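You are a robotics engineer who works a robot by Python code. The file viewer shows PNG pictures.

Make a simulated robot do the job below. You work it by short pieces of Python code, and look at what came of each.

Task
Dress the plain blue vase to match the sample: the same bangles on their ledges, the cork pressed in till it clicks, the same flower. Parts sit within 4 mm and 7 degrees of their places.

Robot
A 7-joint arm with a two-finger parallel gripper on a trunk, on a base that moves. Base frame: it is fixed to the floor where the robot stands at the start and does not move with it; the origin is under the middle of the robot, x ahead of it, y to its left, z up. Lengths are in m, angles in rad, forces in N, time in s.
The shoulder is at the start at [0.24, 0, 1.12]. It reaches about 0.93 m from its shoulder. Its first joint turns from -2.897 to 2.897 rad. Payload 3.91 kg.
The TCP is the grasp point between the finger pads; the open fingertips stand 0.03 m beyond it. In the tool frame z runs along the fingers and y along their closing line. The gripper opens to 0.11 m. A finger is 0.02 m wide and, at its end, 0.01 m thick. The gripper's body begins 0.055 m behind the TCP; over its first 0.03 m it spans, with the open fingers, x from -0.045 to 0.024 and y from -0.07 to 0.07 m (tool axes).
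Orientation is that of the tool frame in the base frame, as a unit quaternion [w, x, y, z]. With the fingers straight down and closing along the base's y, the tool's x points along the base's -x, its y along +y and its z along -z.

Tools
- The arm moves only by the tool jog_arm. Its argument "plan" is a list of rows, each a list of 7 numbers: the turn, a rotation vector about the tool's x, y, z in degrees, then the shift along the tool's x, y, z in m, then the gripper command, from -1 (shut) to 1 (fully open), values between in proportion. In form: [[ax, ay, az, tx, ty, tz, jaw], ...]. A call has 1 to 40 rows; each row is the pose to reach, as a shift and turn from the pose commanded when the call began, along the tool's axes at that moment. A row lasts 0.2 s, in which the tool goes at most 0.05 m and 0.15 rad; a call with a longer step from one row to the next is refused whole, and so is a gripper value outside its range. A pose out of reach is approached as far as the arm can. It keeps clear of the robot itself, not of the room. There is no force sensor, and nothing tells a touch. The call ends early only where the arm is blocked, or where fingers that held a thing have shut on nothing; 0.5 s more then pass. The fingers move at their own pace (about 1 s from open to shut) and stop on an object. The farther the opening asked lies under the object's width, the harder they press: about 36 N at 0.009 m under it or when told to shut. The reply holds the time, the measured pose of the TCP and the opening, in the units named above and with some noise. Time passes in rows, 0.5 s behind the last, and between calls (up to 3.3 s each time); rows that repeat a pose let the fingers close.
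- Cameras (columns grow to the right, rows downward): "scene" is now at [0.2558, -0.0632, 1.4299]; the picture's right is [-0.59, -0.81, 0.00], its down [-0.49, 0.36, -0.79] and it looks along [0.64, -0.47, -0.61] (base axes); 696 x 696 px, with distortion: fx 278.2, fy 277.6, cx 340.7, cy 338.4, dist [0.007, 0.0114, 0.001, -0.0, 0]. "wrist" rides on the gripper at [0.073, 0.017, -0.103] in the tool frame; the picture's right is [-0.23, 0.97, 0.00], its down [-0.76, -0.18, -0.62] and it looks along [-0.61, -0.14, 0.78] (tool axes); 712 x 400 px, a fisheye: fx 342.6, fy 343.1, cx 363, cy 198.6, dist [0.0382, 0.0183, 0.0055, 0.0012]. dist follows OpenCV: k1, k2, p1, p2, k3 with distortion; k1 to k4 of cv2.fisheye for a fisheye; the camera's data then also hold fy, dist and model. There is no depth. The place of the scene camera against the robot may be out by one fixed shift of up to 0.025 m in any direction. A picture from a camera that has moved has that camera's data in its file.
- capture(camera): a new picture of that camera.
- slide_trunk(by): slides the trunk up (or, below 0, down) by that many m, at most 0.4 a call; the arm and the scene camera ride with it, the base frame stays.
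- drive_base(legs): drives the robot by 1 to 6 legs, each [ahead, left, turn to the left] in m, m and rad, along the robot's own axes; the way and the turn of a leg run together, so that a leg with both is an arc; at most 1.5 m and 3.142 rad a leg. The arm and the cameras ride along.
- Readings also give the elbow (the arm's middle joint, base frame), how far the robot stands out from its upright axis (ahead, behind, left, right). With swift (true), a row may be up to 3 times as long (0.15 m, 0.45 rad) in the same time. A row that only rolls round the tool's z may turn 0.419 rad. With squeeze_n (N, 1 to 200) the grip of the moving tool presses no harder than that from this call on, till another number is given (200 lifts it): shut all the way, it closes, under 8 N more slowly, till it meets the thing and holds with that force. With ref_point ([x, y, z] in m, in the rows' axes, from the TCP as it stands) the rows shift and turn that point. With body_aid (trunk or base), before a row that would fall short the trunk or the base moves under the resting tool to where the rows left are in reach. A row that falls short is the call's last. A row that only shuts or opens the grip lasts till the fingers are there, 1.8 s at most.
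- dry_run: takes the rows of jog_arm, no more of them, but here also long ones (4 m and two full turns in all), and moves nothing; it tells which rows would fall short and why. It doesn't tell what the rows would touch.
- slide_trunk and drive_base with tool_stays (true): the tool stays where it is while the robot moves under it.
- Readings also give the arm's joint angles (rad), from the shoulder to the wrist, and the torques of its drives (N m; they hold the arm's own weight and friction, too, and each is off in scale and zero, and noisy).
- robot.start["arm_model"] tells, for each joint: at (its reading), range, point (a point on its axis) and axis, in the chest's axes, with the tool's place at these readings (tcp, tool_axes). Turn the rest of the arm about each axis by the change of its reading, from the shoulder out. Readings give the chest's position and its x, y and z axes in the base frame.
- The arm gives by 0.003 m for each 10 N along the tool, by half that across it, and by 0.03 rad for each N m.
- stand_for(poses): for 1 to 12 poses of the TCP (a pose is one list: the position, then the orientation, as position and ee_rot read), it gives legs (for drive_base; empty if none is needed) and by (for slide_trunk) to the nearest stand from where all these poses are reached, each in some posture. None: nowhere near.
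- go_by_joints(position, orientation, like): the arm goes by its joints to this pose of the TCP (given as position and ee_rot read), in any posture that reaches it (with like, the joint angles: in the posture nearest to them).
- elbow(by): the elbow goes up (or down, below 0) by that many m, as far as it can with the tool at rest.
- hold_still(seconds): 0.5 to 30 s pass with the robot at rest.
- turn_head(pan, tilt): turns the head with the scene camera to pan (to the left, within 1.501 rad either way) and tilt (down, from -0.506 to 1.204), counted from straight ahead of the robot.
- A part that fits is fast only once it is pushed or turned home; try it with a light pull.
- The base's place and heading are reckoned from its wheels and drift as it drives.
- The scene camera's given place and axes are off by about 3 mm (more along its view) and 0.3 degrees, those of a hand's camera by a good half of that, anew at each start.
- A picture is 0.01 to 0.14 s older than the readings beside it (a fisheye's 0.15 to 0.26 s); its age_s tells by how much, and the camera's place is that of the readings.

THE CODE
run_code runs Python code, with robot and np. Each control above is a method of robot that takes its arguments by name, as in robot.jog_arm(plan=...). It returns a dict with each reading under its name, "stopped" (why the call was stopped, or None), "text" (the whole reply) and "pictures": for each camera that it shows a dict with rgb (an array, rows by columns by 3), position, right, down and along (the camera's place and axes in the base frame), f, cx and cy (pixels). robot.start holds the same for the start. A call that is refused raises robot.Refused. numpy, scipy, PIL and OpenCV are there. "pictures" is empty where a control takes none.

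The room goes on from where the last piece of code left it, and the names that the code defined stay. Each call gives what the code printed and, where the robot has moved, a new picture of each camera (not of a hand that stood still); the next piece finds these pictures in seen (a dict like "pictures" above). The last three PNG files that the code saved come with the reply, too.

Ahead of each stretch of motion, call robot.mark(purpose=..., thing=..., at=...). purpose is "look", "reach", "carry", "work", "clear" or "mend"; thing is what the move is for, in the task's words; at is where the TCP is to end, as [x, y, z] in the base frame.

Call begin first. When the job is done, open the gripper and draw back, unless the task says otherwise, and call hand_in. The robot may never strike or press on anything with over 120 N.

Request:
begin()

```text
The code runs in /workdir/runs/start0.
clock: 0.0
position: [0.5552, 0.033, 1.1823]
ee_rot: [0.001, 0.0, 1.0, 0.0]
grip_width: 0.1099
joint angles: [-1.311, 1.946, 0.96, 2.121, 0.913, 1.838, 2.121]
joint torques: [0.27, 11.03, -6.13, -4.17, 0.03, -0.1, -0.02]
elbow: [0.3542, 0.3073, 1.2684]
trunk travel left (down, up): [-0.635, 0.047]
robot x, y, heading: [0.0024, 0.0012, 0.003]
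stands out: [0.604, 0.34, 0.38, 0.34]
chest position: [0.1396, -0.0002, 1.1189]
chest axes: [[1.0, 0.0, 0.0], [0.0, 1.0, 0.0], [0.0, 0.0, 1.0]]
head pan, tilt: [-0.635, 0.653]
at 0 s; pictures: scene, wrist
```

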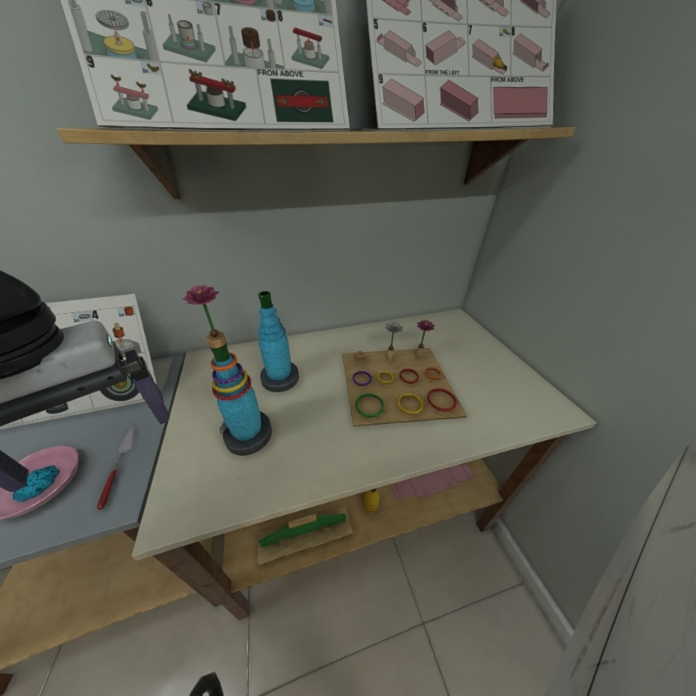

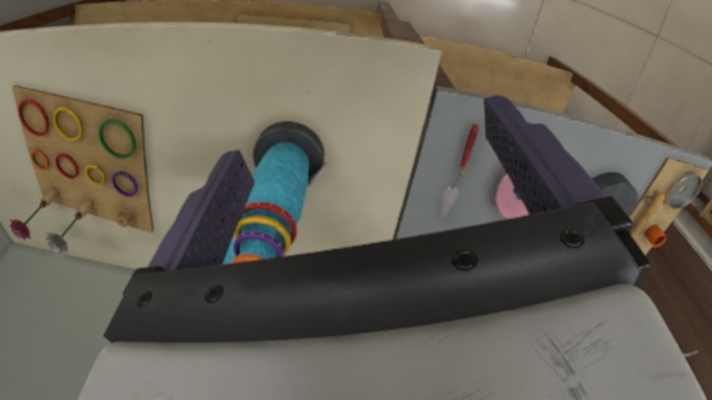

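```python
import numpy as np, cv2, json
from PIL import Image
s=robot.start
for k,v in s.items():
    if k=='pictures':
        for c,p in v.items():
            print(c,{kk:(vv if kk!='rgb' else vv.shape) for kk,vv in p.items()})
    else: print(k,v)
def crop(p,box,sc,name):
    im=Image.fromarray(p['rgb'] if isinstance(p,dict) else p).crop(box)
    im=im.resize((im.width*sc,im.height*sc),Image.BICUBIC); im.save(name)
crop(s['pictures']['scene'],(170,270,320,470),5,'a.png')
crop(s['pictures']['scene'],(330,305,480,435),6,'b.png')
print([m for m in dir(robot) if not m.startswith('_')])
```

```text
stopped None
text clock: 0.0
position: [0.5552, 0.033, 1.1823]
ee_rot: [0.001, 0.0, 1.0, 0.0]
grip_width: 0.1099
joint angles: [-1.311, 1.946, 0.96, 2.121, 0.913, 1.838, 2.121]
joint torques: [0.27, 11.03, -6.13, -4.17, 0.03, -0.1, -0.02]
elbow: [0.3542, 0.3073, 1.2684]
trunk travel left (down, up): [-0.635, 0.047]
robot x, y, heading: [0.0024, 0.0012, 0.003]
stands out: [0.604, 0.34, 0.38, 0.34]
chest position: [0.1396, -0.0002, 1.1189]
chest axes: [[1.0, 0.0, 0.0], [0.0, 1.0, 0.0], [0.0, 0.0, 1.0]]
head pan, tilt: [-0.635, 0.653]
clock 0.0
position [0.5552, 0.033, 1.1823]
ee_rot [0.001, 0.0, 1.0, 0.0]
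grip_width 0.1099
joint angles [-1.311, 1.946, 0.96, 2.121, 0.913, 1.838, 2.121]
joint torques [0.27, 11.03, -6.13, -4.17, 0.03, -0.1, -0.02]
elbow [0.3542, 0.3073, 1.2684]
trunk travel left (down, up) [-0.635, 0.047]
robot x, y, heading [0.0024, 0.0012, 0.003]
stands out [0.604, 0.34, 0.38, 0.34]
chest position [0.1396, -0.0002, 1.1189]
chest axes [[1.0, 0.0, 0.0], [0.0, 1.0, 0.0], [0.0, 0.0, 1.0]]
head pan, tilt [-0.635, 0.653]
scene {'position': array([ 0.2558, -0.0632,  1.4299]), 'right': array([-0.5928, -0.8054,  0.    ]), 'down': array([-0.4895,  0.3603, -0.7941]), 'along': array([ 0.6395, -0.4707, -0.6078]), 'f': 278.2, 'cx': 340.7, 'cy': 338.4, 'fy': 277.6, 'dist': array([ 0.007 ,  0.0114,  0.001 , -0.    ,  0.    ]), 'model': 'radial', 'age_s': 0.03, 'rgb': (696, 696, 3)}
wrist {'position': array([0.482 , 0.0512, 1.284 ]), 'right': array([ 2.267e-01,  9.740e-01, -3.000e-04]), 'down': array([ 0.7607, -0.1769,  0.6246]), 'along': array([ 0.6083, -0.1419, -0.7809]), 'f': 342.6, 'cx': 363.0, 'cy': 198.6, 'fy': 343.1, 'dist': array([0.0382, 0.0183, 0.0055, 0.0012]), 'model': 'fisheye', 'age_s': 0.198, 'rgb': (400, 712, 3)}
arm_model {'at': [-1.31092, 1.94534, 0.95958, 2.12023, 0.91228, 1.83696, 2.12092], 'range': [[-2.86234, 2.86234], [-1.15192, 2.16421], [-2.56563, 2.56563], [0.03491, 2.56563], [-2.86234, 2.86234], [-2.00713, 2.00713], [-3.00197, 3.00197]], 'point': [[0.1, 0.0, 0.1], [0.1, 0.0, 0.0], [0.1258, 0.0971, 0.0395], [0.2121, 0.3092, 0.1506], [0.291, 0.2339, 0.2019], [0.4144, 0.0327, 0.2666], [0.4145, 0.0326, 0.1966]], 'axis': [[0.0, 0.0, -1.0], [0.9664, -0.257, 0.0], [0.2392, 0.8994, 0.3659], [0.6316, 0.1421, -0.7622], [0.5041, -0.8222, 0.2645], [0.8524, 0.5229, 0.0009], [0.0016, -0.0007, -1.0]], 'slides': [False, False, False, False, False, False, False],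 'tcp': [0.4147, 0.0325, 0.0616], 'tool_axes': [[-1.0, -0.0001, -0.0016], [-0.0001, 1.0, -0.0007], [0.0016, -0.0007, -1.0]]}
['Refused', 'start']
at 0 s; pictures: a.png, b.png
```

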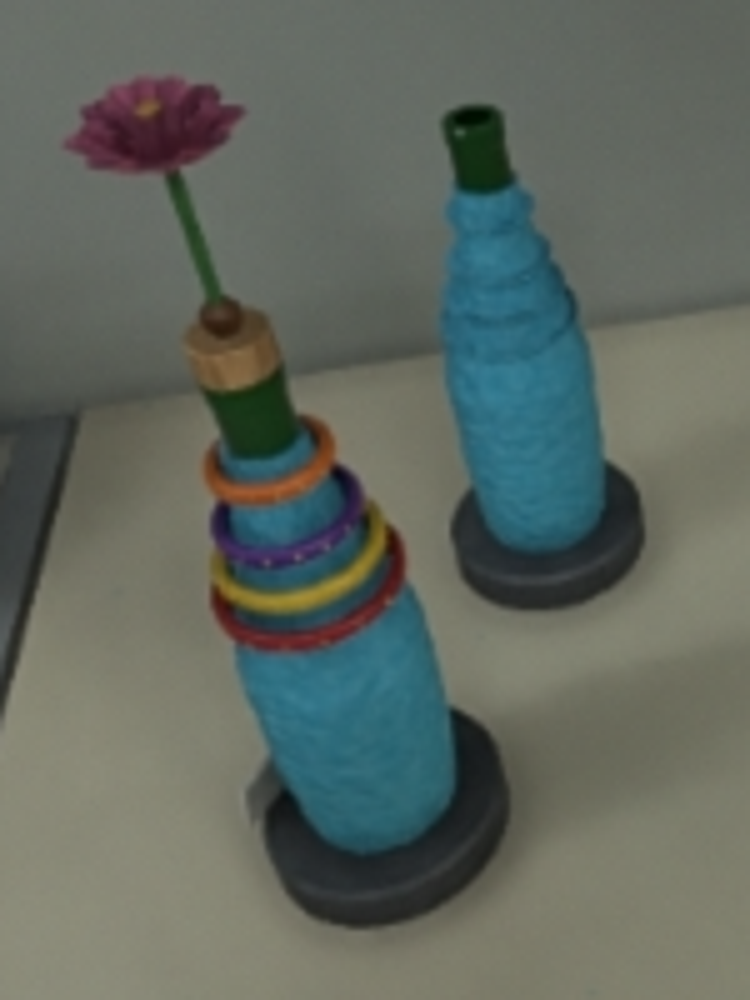

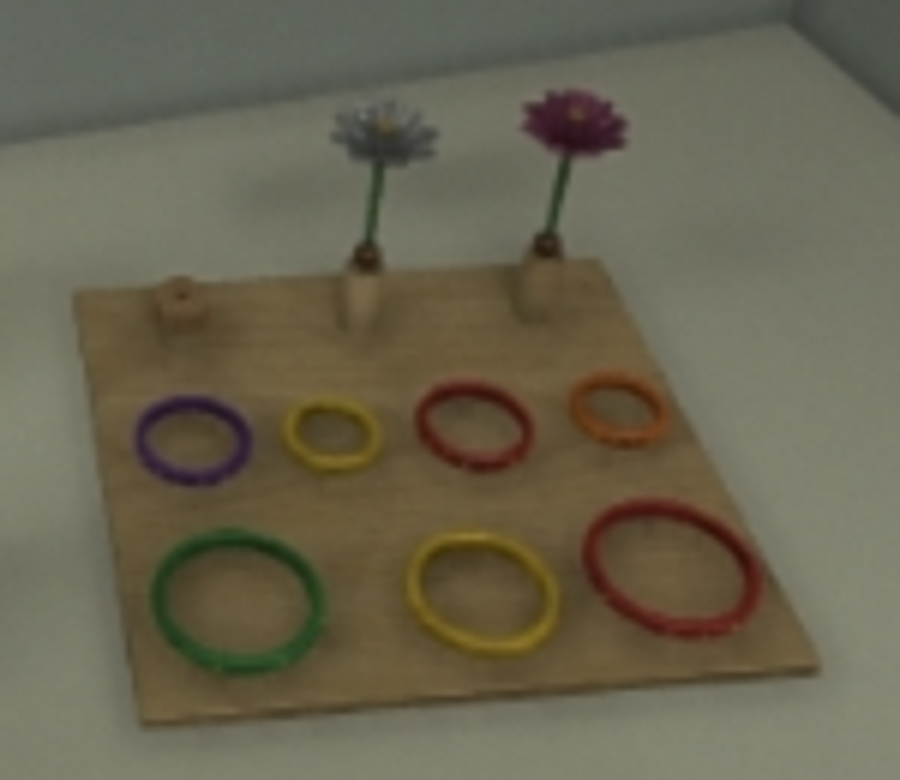

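```python
from scipy.spatial.transform import Rotation as Rot
from scipy.optimize import least_squares
def Kof(p): return np.array([[p['f'],0,p['cx']],[0,p['fy'],p['cy']],[0,0,1.]])
def Rof(p): return np.array([p['right'],p['down'],p['along']]).T
def ray(p,uv):
    uv=np.array(uv,float).reshape(-1,1,2)
    if p['model']=='fisheye': n=cv2.fisheye.undistortPoints(uv,Kof(p),np.array(p['dist'],float))
    else: n=cv2.undistortPoints(uv,Kof(p),np.array(p['dist'],float))
    n=n.reshape(-1,2); d=np.c_[n,np.ones(len(n))]@Rof(p).T
    return d/np.linalg.norm(d,axis=1)[:,None]
def proj(p,X):
    X=np.array(X,float).reshape(-1,3); c=(X-p['position'])@Rof(p)
    if p['model']=='fisheye':
        r=np.hypot(c[:,0],c[:,1]); th=np.arctan2(r,c[:,2]); k=p['dist']
        td=th*(1+k[0]*th**2+k[1]*th**4+k[2]*th**6+k[3]*th**8)
        return np.c_[p['cx']+p['f']*td*c[:,0]/np.maximum(r,1e-12),p['cy']+p['fy']*td*c[:,1]/np.maximum(r,1e-12)]
    return cv2.projectPoints(c,np.zeros(3),np.zeros(3),Kof(p),np.array(p['dist'],float))[0].reshape(-1,2)
def onz(p,uv,z):
    d=ray(p,uv); t=(z-p['position'][2])/d[:,2]; return p['position']+d*t[:,None]
def tri(obs):
    A=np.zeros((3,3));b=np.zeros(3)
    for p,uv in obs:
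        d=ray(p,uv)[0];M=np.eye(3)-np.outer(d,d);A+=M;b+=M@p['position']
    X=np.linalg.solve(A,b)
    return X,[np.linalg.norm(np.cross(X-p['position'],ray(p,uv)[0])) for p,uv in obs]
def cap(cam,n=4):
    ps=[robot.capture(camera=cam)['pictures'][cam] for i in range(n)]
    p=dict(ps[-1]); p['rgb']=np.mean([q['rgb'].astype(float) for q in ps],0).round().astype(np.uint8)
    for k in ['position','right','down','along']: p[k]=np.mean([q[k] for q in ps],0)
    return p
def crop(p,box,sc,name,gain=1.0,pts=None,grid=True):
    a=p['rgb'] if isinstance(p,dict) else p
    x0,y0,x1,y1=box
    a=np.clip(a[y0:y1,x0:x1].astype(float)*gain,0,255).astype(np.uint8)
    a=cv2.resize(a,None,fx=sc,fy=sc,interpolation=cv2.INTER_CUBIC).copy()
    if grid:
        st=10 if sc>=5 else (20 if sc>=3 else 50)
        for x in range((x0//st+1)*st,x1,st):
            X=int((x-x0+.5)*sc); cv2.line(a,(X,0),(X,7),(255,255,255),1); cv2.putText(a,str(x),(X-11,19),0,.35,(255,255,255),1)
        for y in range((y0//st+1)*st,y1,st):
            Y=int((y-y0+.5)*sc); cv2.line(a,(0,Y),(7,Y),(255,255,255),1); cv2.putText(a,str(y),(8,Y+4),0,.35,(255,255,255),1)
    if pts is not None:
        for u,v in pts:
            cv2.circle(a,(int(round((u-x0+.5)*sc-.5)),int(round((v-y0+.5)*sc-.5))),1,(255,255,255),-1)
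    Image.fromarray(a).save(name)
np.set_printoptions(precision=4,suppress=True,linewidth=150)
r=robot.capture(camera='scene'); print(r['text'])
S0=cap('scene',6); W0=cap('wrist',6)
print(S0['position'],W0['position'])
crop(W0,(0,70,170,270),5,'a.png',1.2)
crop(S0,(330,305,480,435),7,'b.png',1.4)
crop(W0,(200,100,350,280),5,'c.png',1.2)
```

```text
taken
[ 0.2558 -0.0632  1.4299] [0.482  0.0512 1.284 ]
at 0 s; pictures: a.png, b.png, c.png
```

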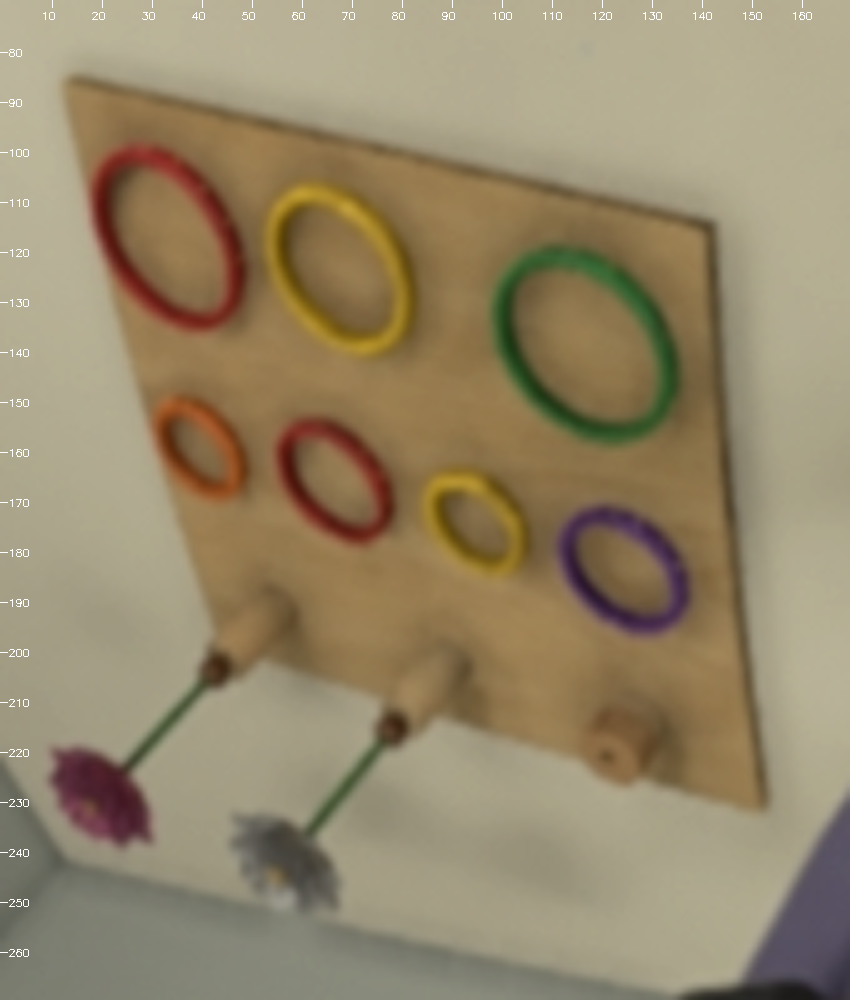

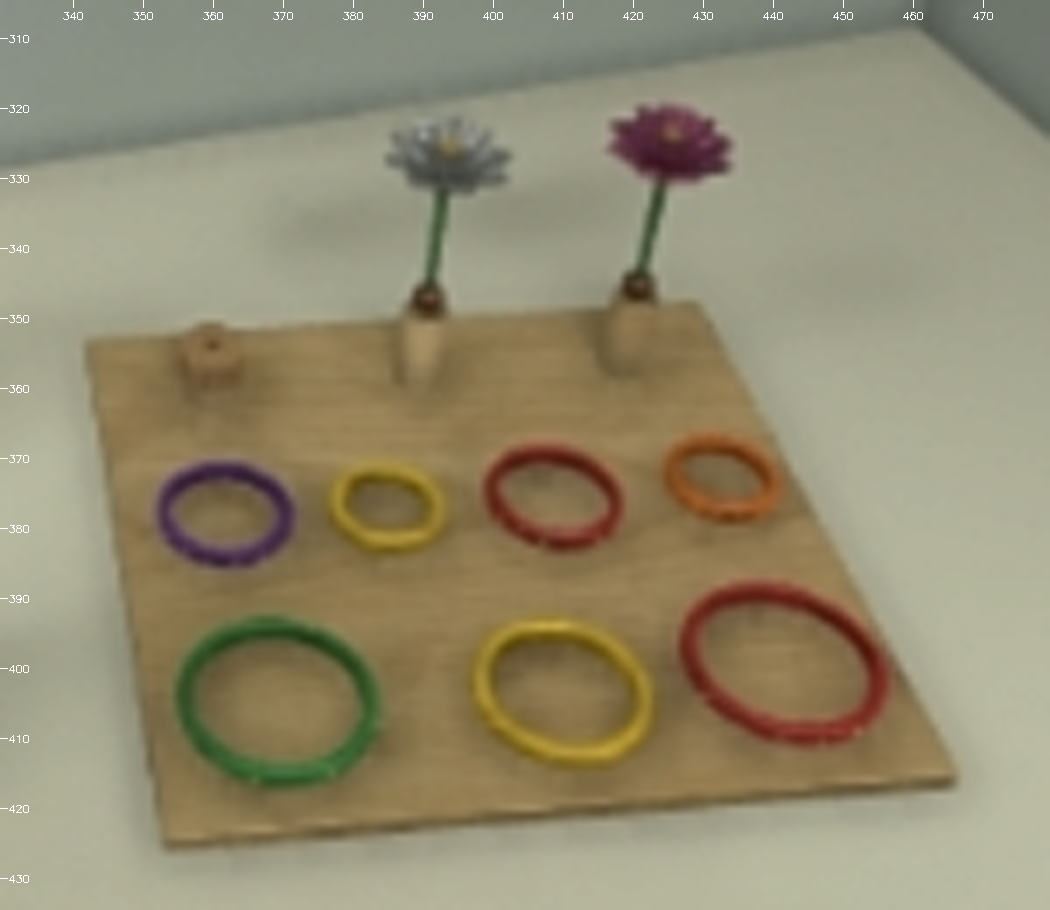

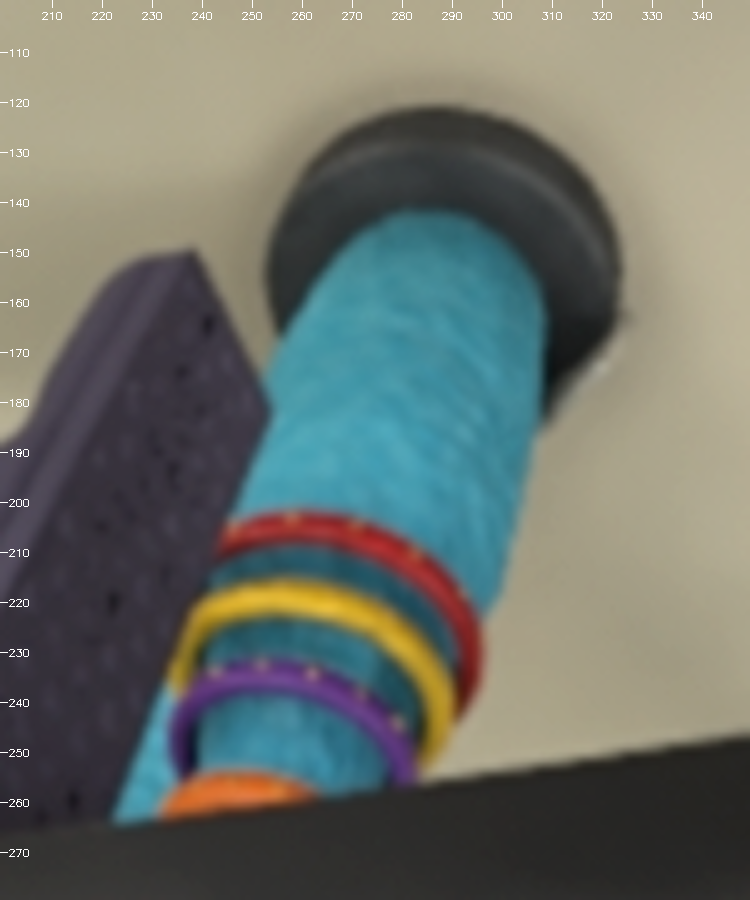

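```python
cor={'nr':((466,415.3),(13,85.5)),'nl':((353,424.7),(141.5,114.8)),'fl':((342,353.3),(152,231)),'cork':((360,353.7),(121.3,220.7)),
'wf':((393.7,325.3),(55.3,245)),'mf':((425.7,323.3),(17.5,231)),'wb':((390.7,347.2),(78,215)),'mb':((420.7,345.3),(43,203)),
'green':((369.5,404.7),(116.8,138.3)),'Y':((410,403.3),(67.8,123.3)),'R':((441.7,399.3),(33.3,117)),'P':((361.8,378),(124.5,183.5)),'y':((384.8,377),(95,174)),'r':((408.6,375.5),(66.6,165.7)),'O':((432.8,372.7),(39.7,159)),
'tabcorner':((132,556),(441,51))}
for k,(a,b) in cor.items():
    X,e=tri([(S0,a),(W0,b)]);print(k,X,np.round(e,4))
crop(S0,(170,270,320,470),6,'a.png',1.4)
crop(S0,(0,0,696,696),2,'b.png',1.4)
crop(W0,(0,0,712,400),2,'c.png',1.2)
```

```text
nr [ 0.4357 -0.6142  0.8097] [0.0013 0.0013]
nl [ 0.5887 -0.3476  0.8174] [0.0021 0.0021]
fl [ 0.8234 -0.4864  0.8253] [0.0001 0.0001]
cork [ 0.7629 -0.5127  0.8524] [0.0005 0.0005]
wf [ 0.7176 -0.6015  0.9516] [0.0006 0.0006]
mf [ 0.6667 -0.6867  0.9517] [0. 0.]
wb [ 0.7151 -0.5991  0.8688] [0.0004 0.0004]
mb [ 0.6669 -0.6868  0.8652] [0.0002 0.0002]
green [ 0.6101 -0.4221  0.8215] [0.0021 0.0021]
Y [ 0.5483 -0.5165  0.8199] [0.002 0.002]
R [ 0.5069 -0.6019  0.8163] [0.0019 0.0019]
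P [ 0.6978 -0.4674  0.8254] [0.0018 0.0018]
y [ 0.66   -0.5267  0.8246] [0.0015 0.0015]
r [ 0.6232 -0.5917  0.8222] [0.0015 0.0015]
O [ 0.5883 -0.6635  0.8192] [0.0009 0.0009]
tabcorner [0.62   0.1362 0.802 ] [0.0054 0.0054]
at 0 s; pictures: a.png, b.png, c.png
```

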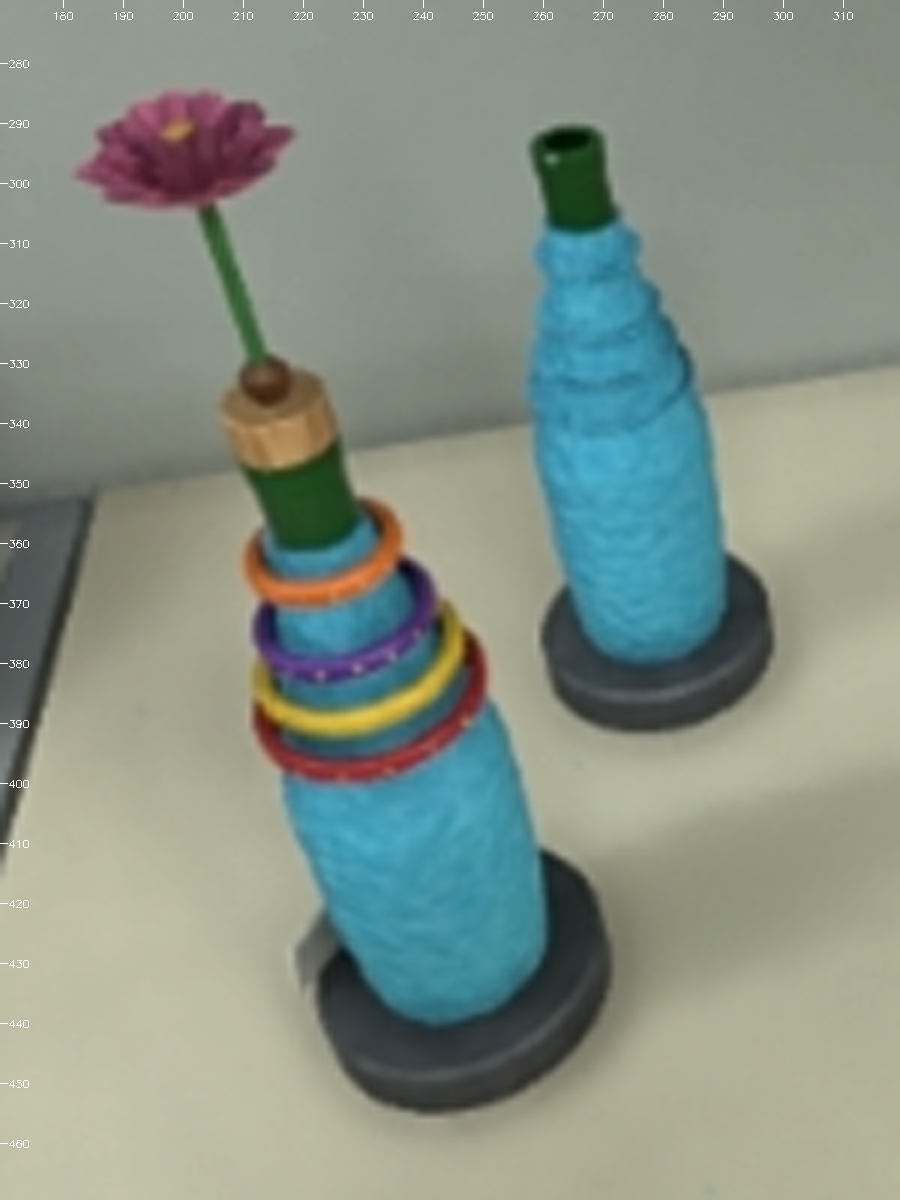

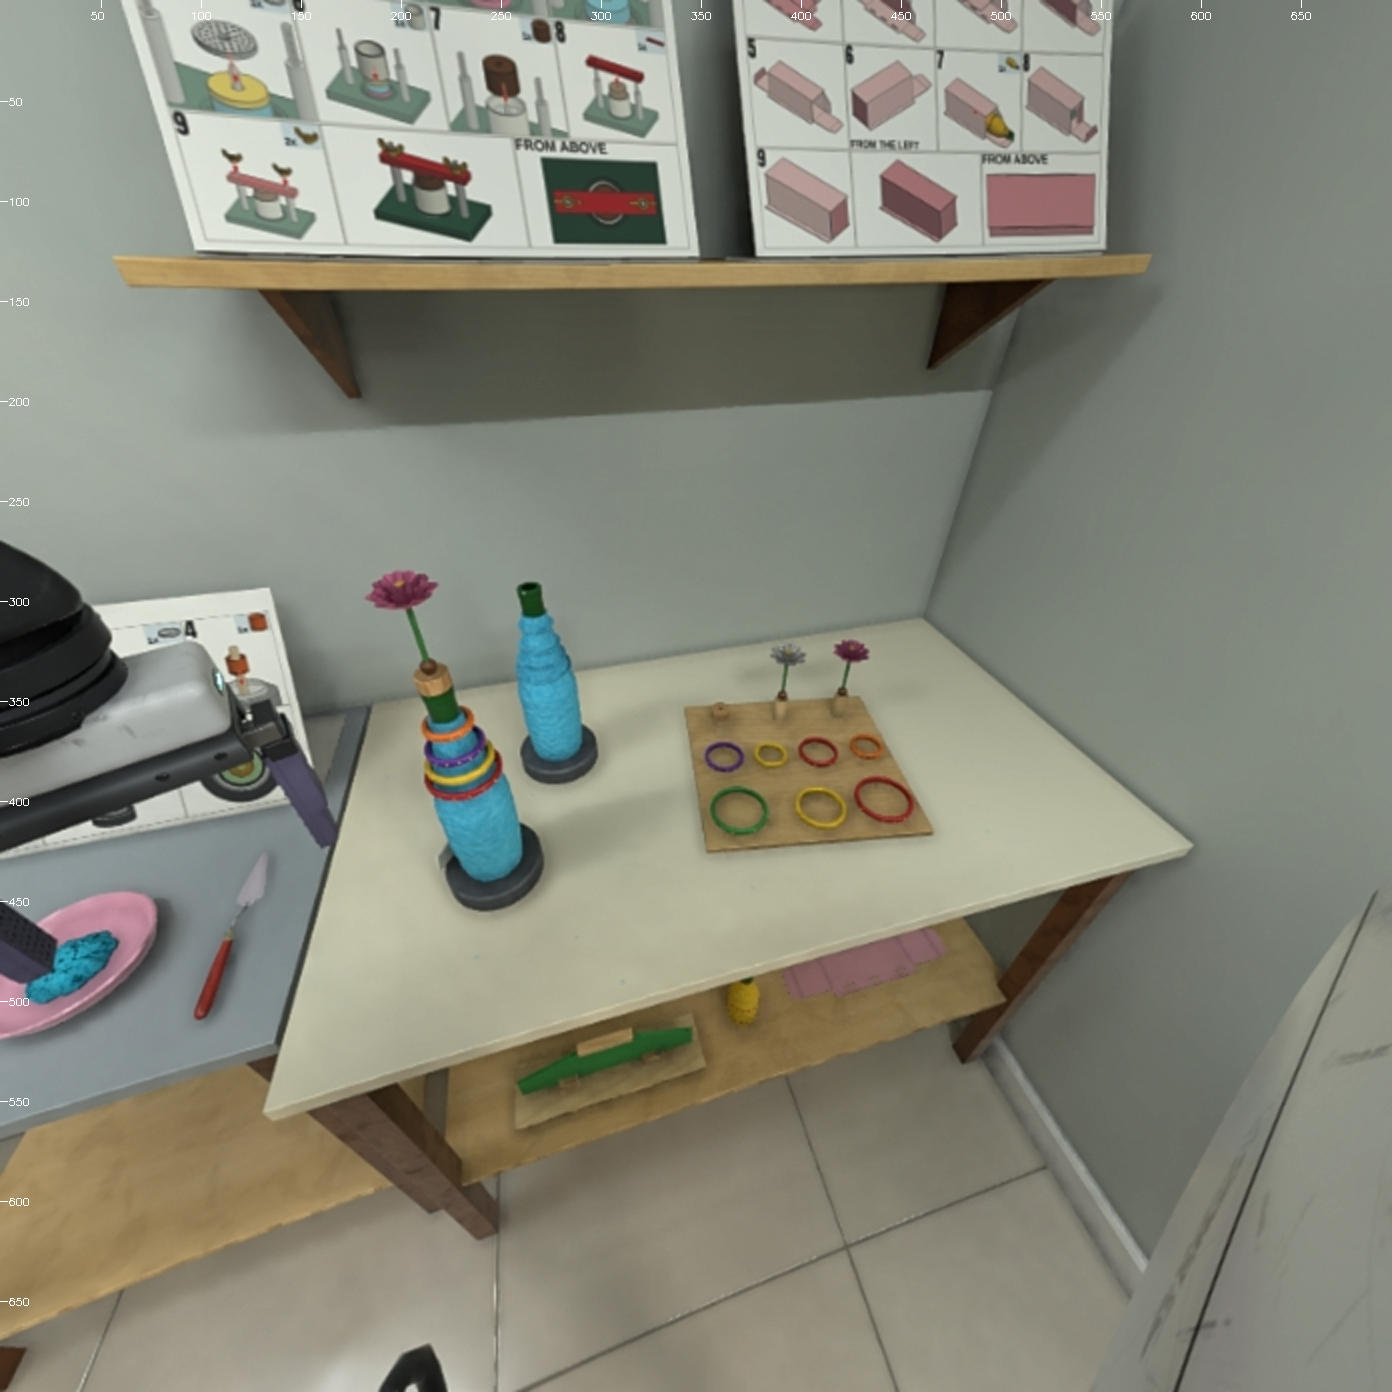

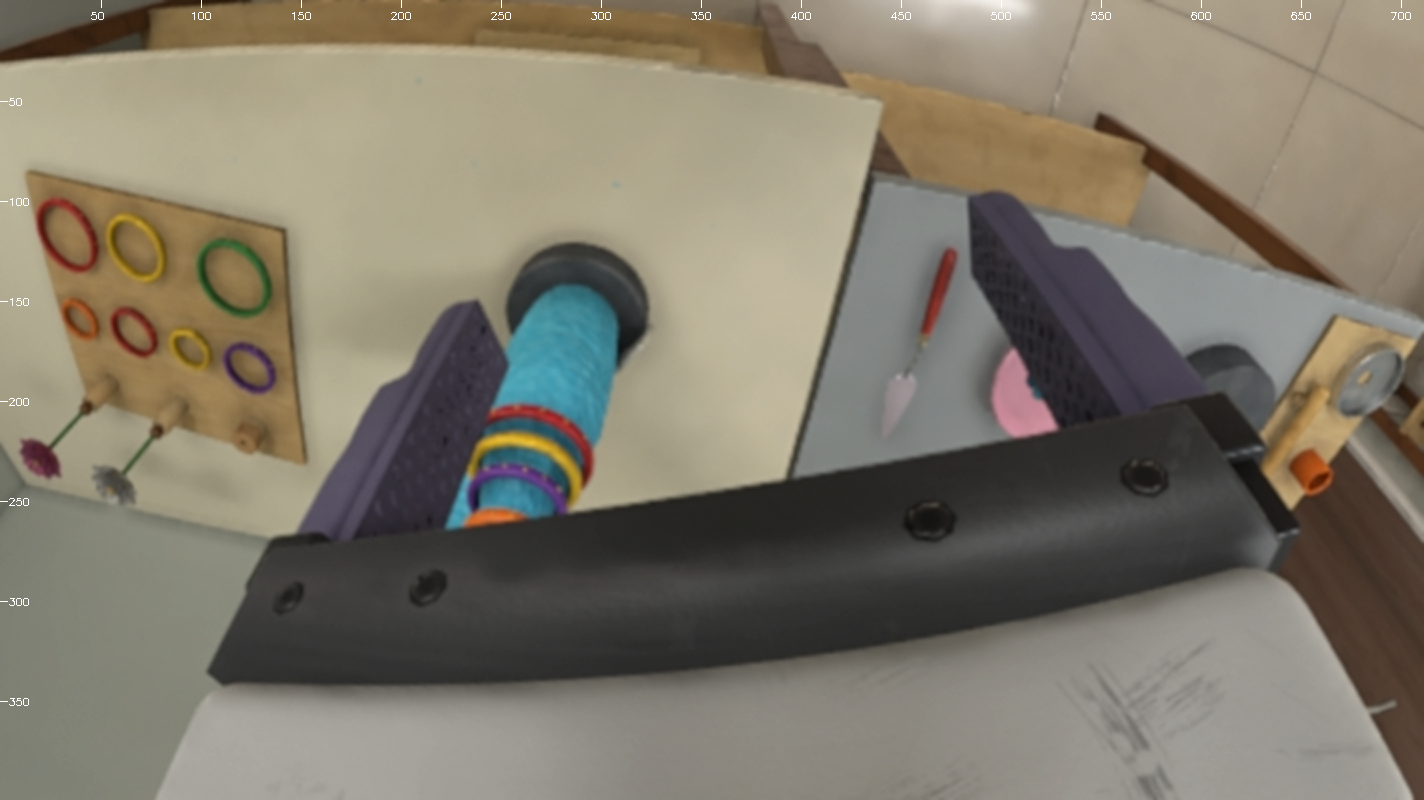

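```python
tip=[[0.5552+dx,0.033+dy,1.1823+dz] for dx in(-.01,.01) for dy in (-.055,-.065,.055,.065) for dz in (-.03,)]
print(proj(S0,tip)); print(proj(W0,tip))
crop(S0,(0,330,200,510),6,'a.png',1.8,pts=proj(S0,tip))
crop(W0,(190,130,290,230),9,'b.png',1.5,pts=proj(W0,tip))
crop(W0,(420,30,560,170),7,'c.png',1.5,pts=proj(W0,tip))
```

```text
[[169.3373 416.7194]
 [178.4938 412.5943]
 [ 43.5042 473.4827]
 [ 28.7961 480.1254]
 [166.1229 405.9503]
 [174.9892 402.1286]
 [ 45.5052 457.9122]
 [ 31.59   463.8996]]
[[239.9655 152.6419]
 [221.8767 157.3363]
 [482.0009 102.0133]
 [504.1397  98.4853]
 [256.5919 186.3554]
 [239.1626 190.1144]
 [483.8895 142.2525]
 [504.583  138.6852]]
at 0 s; pictures: a.png, b.png, c.png
```

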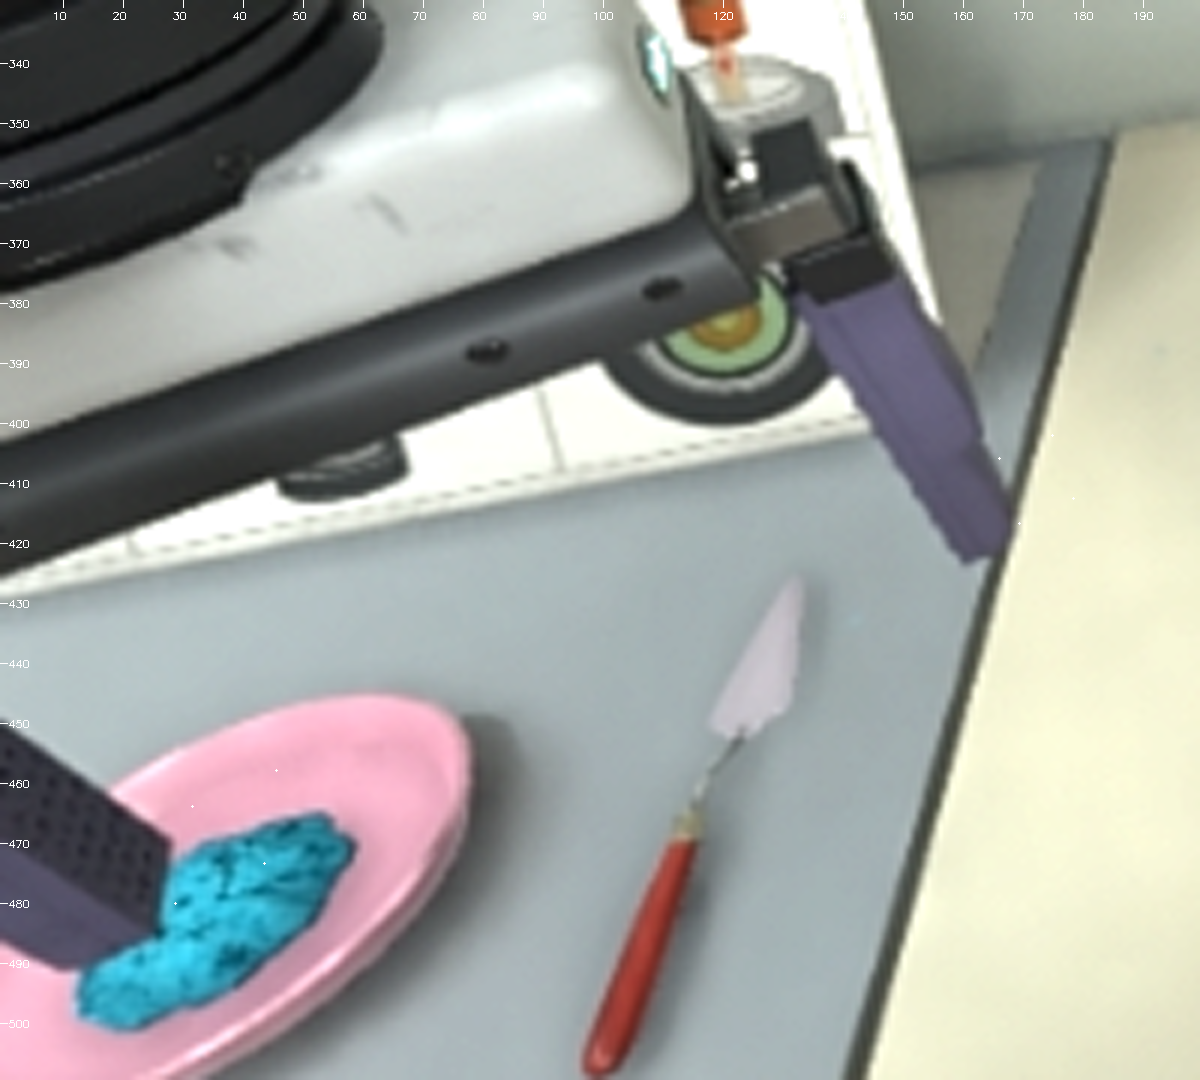

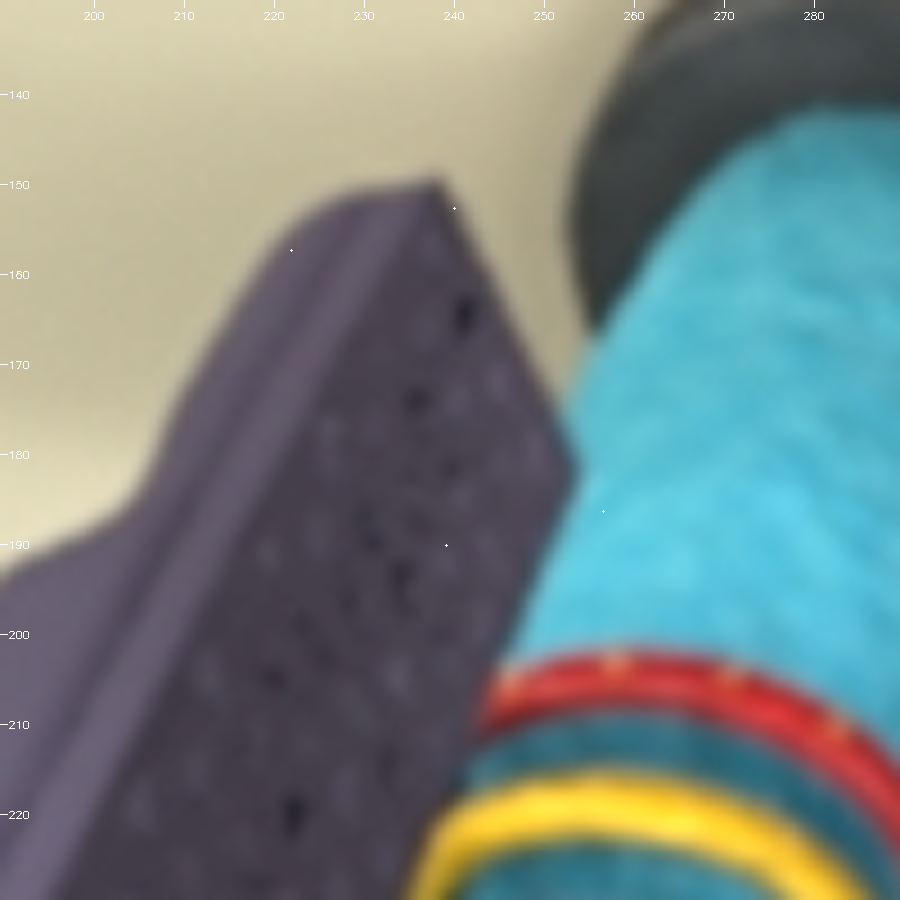

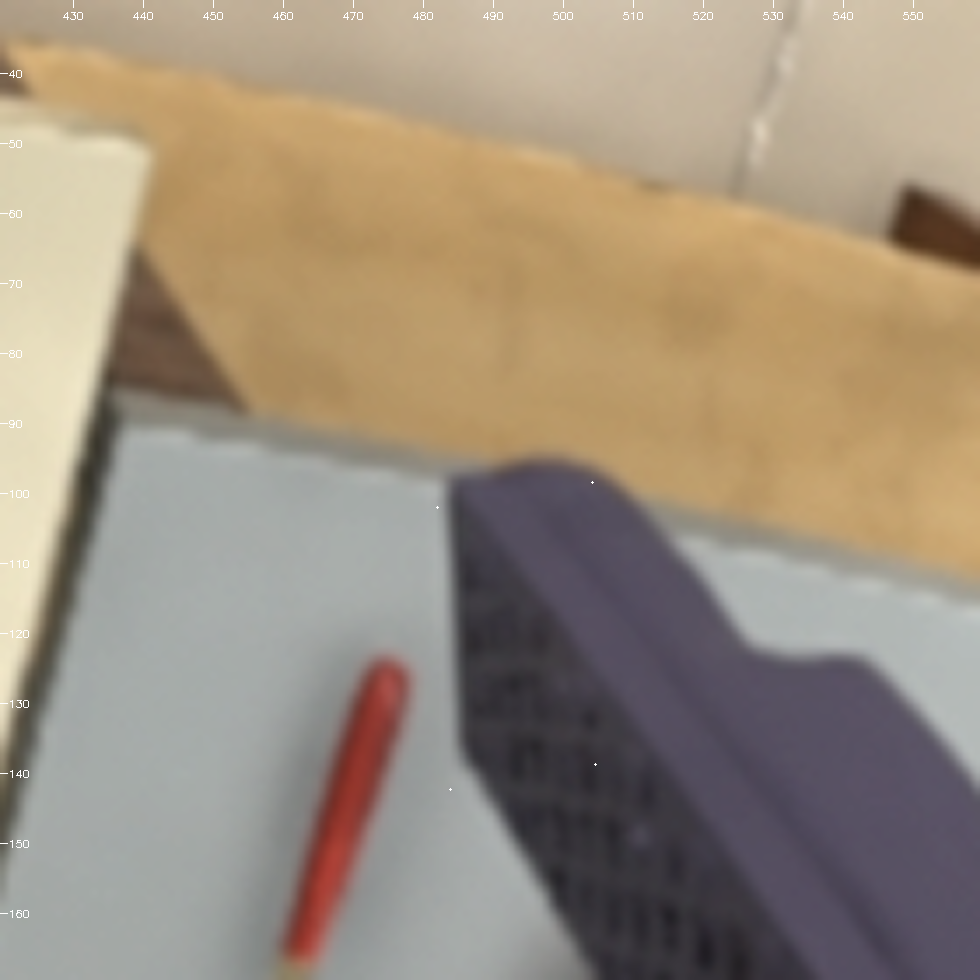

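```python
def q2R(q): return Rot.from_quat([q[1],q[2],q[3],q[0]]).as_matrix()
def R2q(R):
    q=Rot.from_matrix(R).as_quat(); return [q[3],q[0],q[1],q[2]]
def corr(p,d):
    # d: shift(3) in camera axes, rot(3) in camera axes
    q=dict(p); R=Rof(p); q['position']=p['position']+R@d[:3]
    R2=R@Rot.from_rotvec(d[3:6]).as_matrix(); q['right'],q['down'],q['along']=R2.T
    return q
P0=np.array(s['position']);R0=q2R(s['ee_rot'])
fc=np.array([[.01,-.055,.03],[-.01,-.055,.03],[.01,.055,.03],[-.01,.055,.03]])
fw=np.array([(238.3,149.3),(254,182),(483.5,98),(485.5,137)])
fs={0:(160.5,423.5),2:(26.5,485.5),3:(28,469.5)}
cor['tabcorner']=((131.7,556),(441,51.5))
cor['knifetip']=((132.5,425),(441.5,220))
cor['speck']=((238.5,478.3),(308,92))
keys=list(cor)
X0=np.array([tri([(S0,cor[k][0]),(W0,cor[k][1])])[0] for k in keys])
def res(x):
    ds,dw=x[:6],x[6:12]; X=x[12:].reshape(-1,3); S=corr(S0,ds);W=corr(W0,dw)
    r=[(proj(S,X)-[cor[k][0] for k in keys]).ravel()/.4,(proj(W,X)-[cor[k][1] for k in keys]).ravel()/.4]
    F=P0+fc@R0.T
    r.append((proj(W,F)-fw).ravel()/.7)
    r.append((proj(S,F[list(fs)])-list(fs.values())).ravel()/.7)
    r+= [ds[:3]/.015,ds[3:]/.005,dw[:3]/.002,dw[3:]/.003]
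    z=np.array([X[keys.index(k),2] for k in ['green','Y','R','P','y','r','O']]); r.append((z-z.mean())/.0005)
    z=np.array([X[keys.index(k),2] for k in ['nr','nl','fl']]); r.append((z-z.mean())/.001)
    z=np.array([X[keys.index(k),2] for k in ['tabcorner','speck']]); r.append((z-z.mean())/.001)
    return np.concatenate(r)
o=least_squares(res,np.r_[np.zeros(12),X0.ravel()],x_scale=.01,loss='soft_l1')
print(o.cost,o.x[:6],o.x[6:12],Rof(S0)@o.x[:3])
DS,DW=o.x[:6].copy(),o.x[6:12].copy()
for k,X in zip(keys,o.x[12:].reshape(-1,3)):print(k,X)
print(np.round(o.fun,1))
```

```text
9.983252415239235 [ 0.0015 -0.0039  0.0115 -0.0002  0.004   0.0035] [ 0.0001  0.0016  0.0023  0.0002  0.0003 -0.0014] [ 0.0084 -0.008  -0.0038]
nr [ 0.4395 -0.6184  0.8085]
nl [ 0.5954 -0.3573  0.8088]
fl [ 0.839  -0.5054  0.8089]
cork [ 0.7738 -0.5278  0.8413]
wf [ 0.7258 -0.6148  0.9449]
mf [ 0.6729 -0.6984  0.9462]
wb [ 0.7235 -0.6129  0.8602]
mb [ 0.6733 -0.6992  0.8581]
green [ 0.6167 -0.4319  0.8142]
Y [ 0.5536 -0.5257  0.8142]
R [ 0.5111 -0.6076  0.8141]
P [ 0.7076 -0.4814  0.8142]
y [ 0.6684 -0.5407  0.8143]
r [ 0.6299 -0.6041  0.8142]
O [ 0.5933 -0.6727  0.8142]
tabcorner [0.6258 0.1309 0.8008]
knifetip [0.944  0.0989 0.8025]
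speck [ 0.6443 -0.0706  0.8008]
[-0.4  0.2  0.2  0.7  0.7  0.9  0.1  0.5 -0.1 -0.5  0.   0.1  0.   0.2  0.1  0.8 -0.2 -0.1  0.1 -0.4 -0.6 -0.7  0.2 -0.3  0.5 -0.2  0.2 -0.4 -0.2
  0.  -0.  -0.   0.  -0.1  0.1 -0.3 -0.5  0.1 -0.   0.4  0.3  0.5 -0.   0.3  0.  -0.3 -0.   0.1 -0.   0.2 -0.1  0.4 -0.1 -0.1  0.1 -0.3 -0.4 -0.5
  0.3 -0.2  0.4 -0.1  0.3 -0.3 -0.2 -0.  -0.  -0.   0.  -0.1  0.1 -0.2 -0.3 -1.1  1.3  1.4 -0.3 -1.  -0.4  1.9  0.1  0.4 -1.3  0.5  0.7 -0.8  0.1
 -0.3  0.8 -0.   0.8  0.7  0.1  0.8  1.1  0.1  0.1 -0.5 -0.   0.  -0.1  0.1  0.1  0.1 -0.1 -0.2  0.1  0.2 -0.   0. ]
at 0 s; pictures: none, as the robot has not moved
```

```python
S=corr(S0,DS);W=corr(W0,DW)
PT=dict(zip(keys,o.x[12:].reshape(-1,3)))
print('table',onz(S,[(131.7,556),(597,422),(462,309),(185,352)],0.80))
# vase foot top centre
def ortho(p,c,half,z,res=0.0005,name=None,gain=1.3):
    xs=np.arange(half,-half,-res)
    G=np.stack(np.meshgrid(xs,xs,indexing='ij'),-1)+np.array(c[:2])
    uv=proj(p,np.c_[G.reshape(-1,2),np.full(len(xs)**2,z)]).reshape(len(xs),len(xs),2).astype(np.float32)
    a=cv2.remap(p['rgb'],uv[...,0],uv[...,1],cv2.INTER_CUBIC)
    a=np.clip(a*gain,0,255).astype(np.uint8)
    if name: Image.fromarray(a).save(name)
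    return a
def circ(c,r,n=48):
    t=np.linspace(0,2*np.pi,n,endpoint=False); return np.array(c)+np.c_[r*np.cos(t),r*np.sin(t),0*t]
def fitc(P):
    A=np.c_[2*P[:,:2],np.ones(len(P))];x=np.linalg.lstsq(A,(P[:,:2]**2).sum(1),rcond=None)[0];return x[0],x[1],np.sqrt(x[2]+x[0]**2+x[1]**2)
def px(X,Y,x0=170,y0=270,sc=6): return (x0+X/sc-.5,y0+Y/sc-.5)
pl=[px(*a) for a in [(555,692),(585,718),(640,732),(700,720),(745,692),(770,655)]]
sa=[px(*a) for a in [(340,1060),(375,1097),(430,1113),(500,1100),(570,1052),(607,995)]]
print(fitc(onz(S,pl,.8008)),fitc(onz(S,sa,.8008)))
print(fitc(onz(W,[px(*a,200,100,5) for a in [(300,180),(345,133),(430,105),(520,128),(590,190),(620,250)]],.8008)))
for z in (1.0,1.03,1.05,1.07): print(z,onz(S,[px(568,140)],z),onz(S,[px(266,380)],z+.03))
a=ortho(S,(0.64,-0.56),.25,.8142);b=ortho(W,(0.64,-0.56),.25,.8142)
Image.fromarray(np.hstack([a,b])).save('a.png')
```

```text
table [[ 0.6262  0.1312  0.8   ]
 [ 0.2284 -0.8836  0.8   ]
 [ 0.7764 -1.1005  0.8   ]
 [ 1.181  -0.0796  0.8   ]]
(np.float64(0.8718751471909285), np.float64(-0.28593624921967664), np.float64(0.057224530260115446)) (np.float64(0.7384792580002429), np.float64(-0.13134111926016562), np.float64(0.0570353765094293))
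(np.float64(0.7366562383203724), np.float64(-0.13311203706770847), np.float64(0.05662845125107409))
1.0 [[ 1.0504 -0.3503  1.    ]] [[ 0.879  -0.1488  1.03  ]]
1.03 [[ 0.9951 -0.3307  1.03  ]] [[ 0.8325 -0.143   1.06  ]]
1.05 [[ 0.9582 -0.3176  1.05  ]] [[ 0.8014 -0.139   1.08  ]]
1.07 [[ 0.9213 -0.3045  1.07  ]] [[ 0.7704 -0.1351  1.1   ]]
at 0 s; pictures: a.png
```

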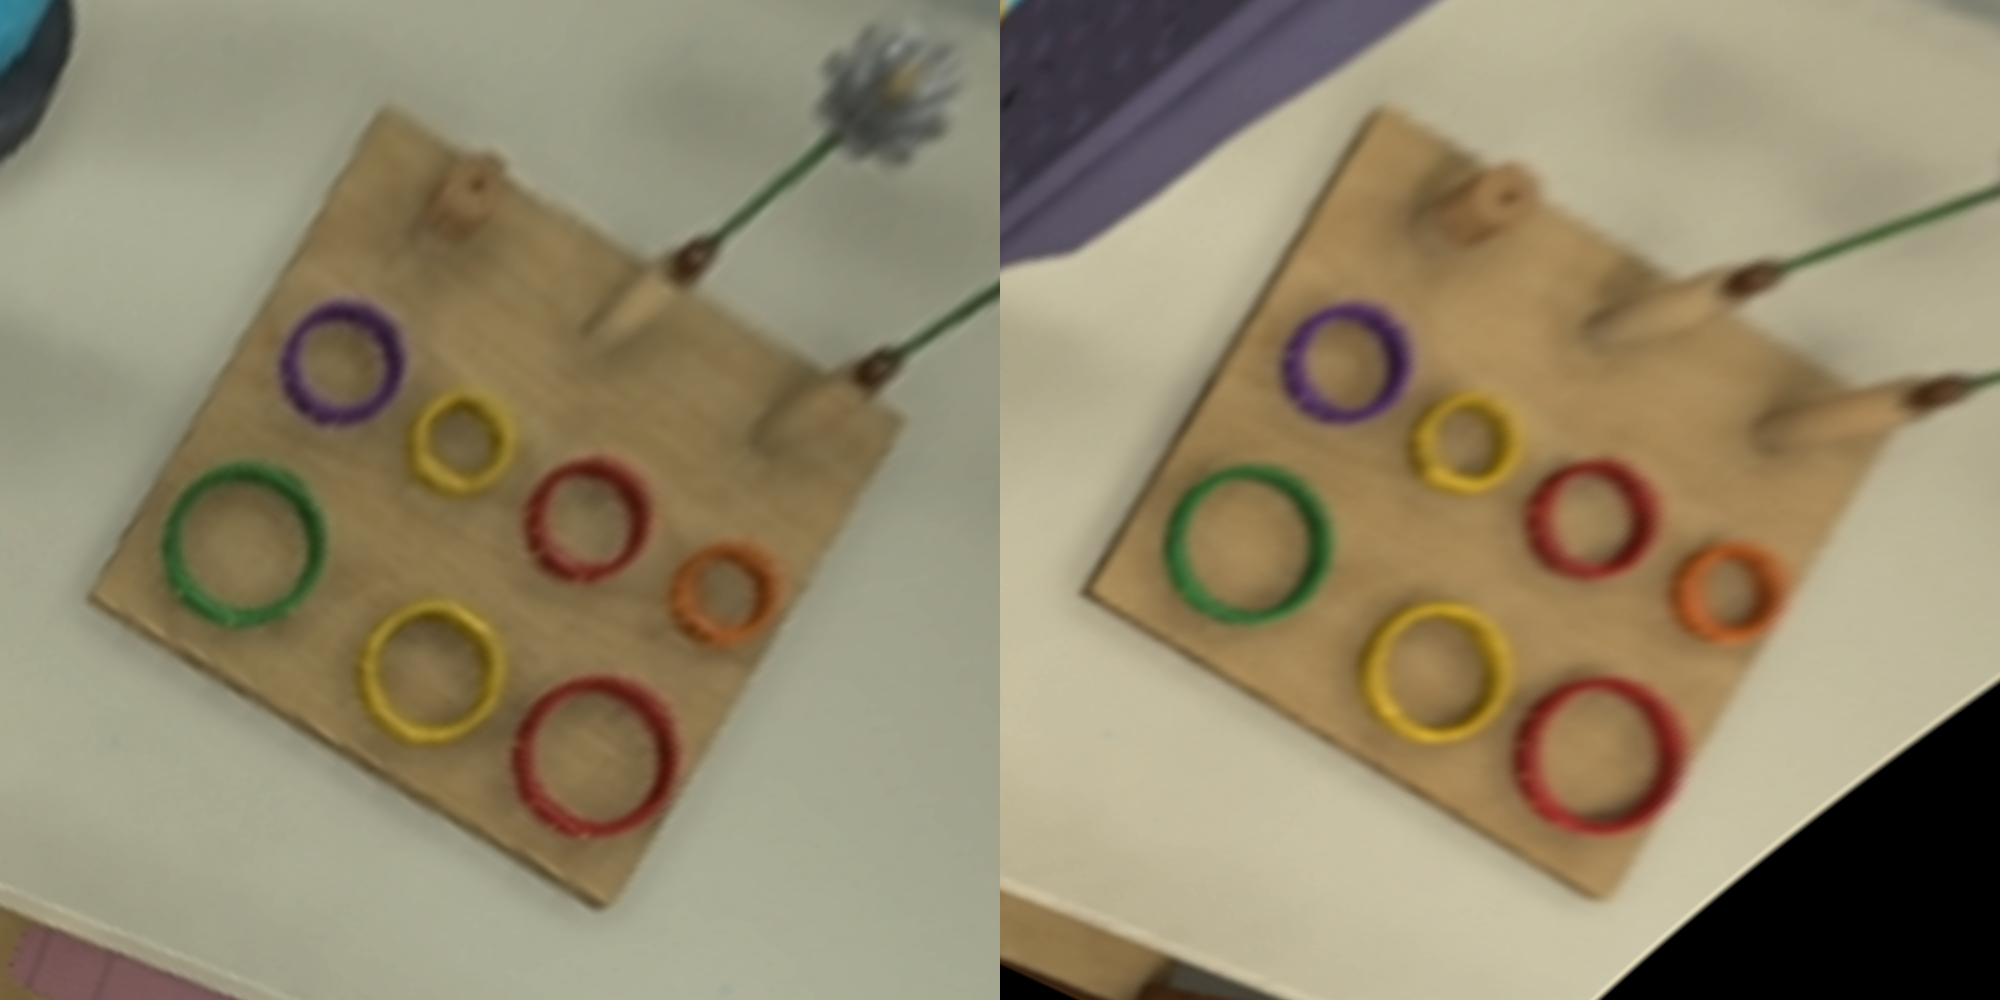

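```python
nn=np.array([.931,-.365,0]);tt=np.array([.365,.931,0])
def onplane(p,uv,n,d0):
    d=ray(p,uv);t=(d0-p['position']@n)/(d@n);return p['position']+d*t[:,None]
def nt(P): P=np.array(P).reshape(-1,3); return np.c_[P@nn,P@tt,P[:,2]]
for dw in(1.13,1.16):
    bl=onplane(S,[(178,198)],nn,dw);br=onplane(S,[(465,184)],nn,dw)
    print(dw,nt(bl),nt(br),nt(onplane(S,[(131,145)],tt,bl[0]@tt)),nt(onplane(S,[(526,140)],tt,br[0]@tt)))
print('floor',nt(onz(S,[(492,535),(567,648),(243,618),(484,531)],0)))
# sample rings: mid-line points
rs={'O':[(253,568),(275,592),(320,596),(365,575),(393,540),(378,507)],'P':[(263,632),(285,662),(330,672),(385,650),(425,612),(420,578)],'Y':[(260,685),(285,713),(335,724),(400,703),(448,660),(455,630)],'R':[(262,725),(290,760),(345,772),(415,752),(467,708),(478,670)]}
rw={'R':[(235,535),(300,525),(380,540),(440,580),(473,640)],'Y':[(183,655),(210,612),(280,597),(360,620),(420,670),(440,720)],'P':[(180,735),(205,690),(265,677),(335,695),(390,735)]}
for k in rs:
    def f(x):
        C=circ([x[0],x[1],x[2]],x[3],720);r=[]
        uv=proj(S,C);r+=[np.linalg.norm(uv-px(*a),axis=1).min() for a in rs[k]]
        if k in rw:
            uv=proj(W,C);r+=[np.linalg.norm(uv-px(*a,200,100,5),axis=1).min() for a in rw[k]]
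        return r+[(x[0]-.7375)/.001,(x[1]+.132)/.001]
    oo=least_squares(f,[.7375,-.132,{'O':1.05,'P':1.03,'Y':1.01,'R':.99}[k],.03],x_scale=.01,diff_step=1e-4);print(k,oo.x,oo.cost)
AM=s['arm_model'];AQ=np.array(AM['at']);AP=np.array(AM['point']);AA=np.array(AM['axis']);AA/=np.linalg.norm(AA,axis=1)[:,None];AR=np.array(AM['range'])
def fk(q):
    R=np.eye(3);t=np.zeros(3);pts=[]
    for i in range(7):
        pts.append(R@AP[i]+t)
        Ri=Rot.from_rotvec(AA[i]*(q[i]-AQ[i])).as_matrix()
        t=t+R@(AP[i]-Ri@AP[i]);R=R@Ri
    return R@np.array(AM['tcp'])+t,R@np.array(AM['tool_axes']).T,np.array(pts)
print(fk(np.zeros(7)))
crop(S0,(40,100,320,230),4,'a.png',1.6);crop(S0,(400,100,600,330),4,'b.png',1.6)
```

```text
1.13 [[1.13   0.2218 1.2786]] [[ 1.13   -0.6096  1.2776]] [[0.9313 0.2218 1.3954]] [[ 0.9467 -0.6096  1.3937]]
1.16 [[1.16   0.2285 1.2735]] [[ 1.16   -0.632   1.2724]] [[0.9544 0.2285 1.3944]] [[ 0.9702 -0.632   1.3925]]
floor [[ 0.5364 -0.7237  0.    ]
 [ 0.212  -0.7431  0.    ]
 [ 0.559   0.3179  0.    ]
 [ 0.5576 -0.7002  0.    ]]
O [ 0.7375 -0.1316  1.0516  0.0228] 0.4614807562889916
P [ 0.7369 -0.132   1.0228  0.0273] 1.7312778356941418
Y [ 0.7364 -0.1323  1.0035  0.0326] 4.144317183338045
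R [ 0.737  -0.1318  0.9819  0.037 ] 1.9443305241424165
(array([ 0.1  ,  0.   , -0.925]), array([[-1.    ,  0.    ,  0.    ],
       [ 0.0001,  1.    , -0.0001],
       [-0.    , -0.0001, -1.    ]]), array([[ 0.1   ,  0.    ,  0.1   ],
       [ 0.1   ,  0.    ,  0.    ],
       [ 0.1   ,  0.    , -0.108 ],
       [ 0.1353,  0.    , -0.36  ],
       [ 0.1   ,  0.    , -0.4753],
       [ 0.1   , -0.    , -0.72  ],
       [ 0.1   ,  0.    , -0.79  ]]))
at 0 s; pictures: a.png, b.png
```

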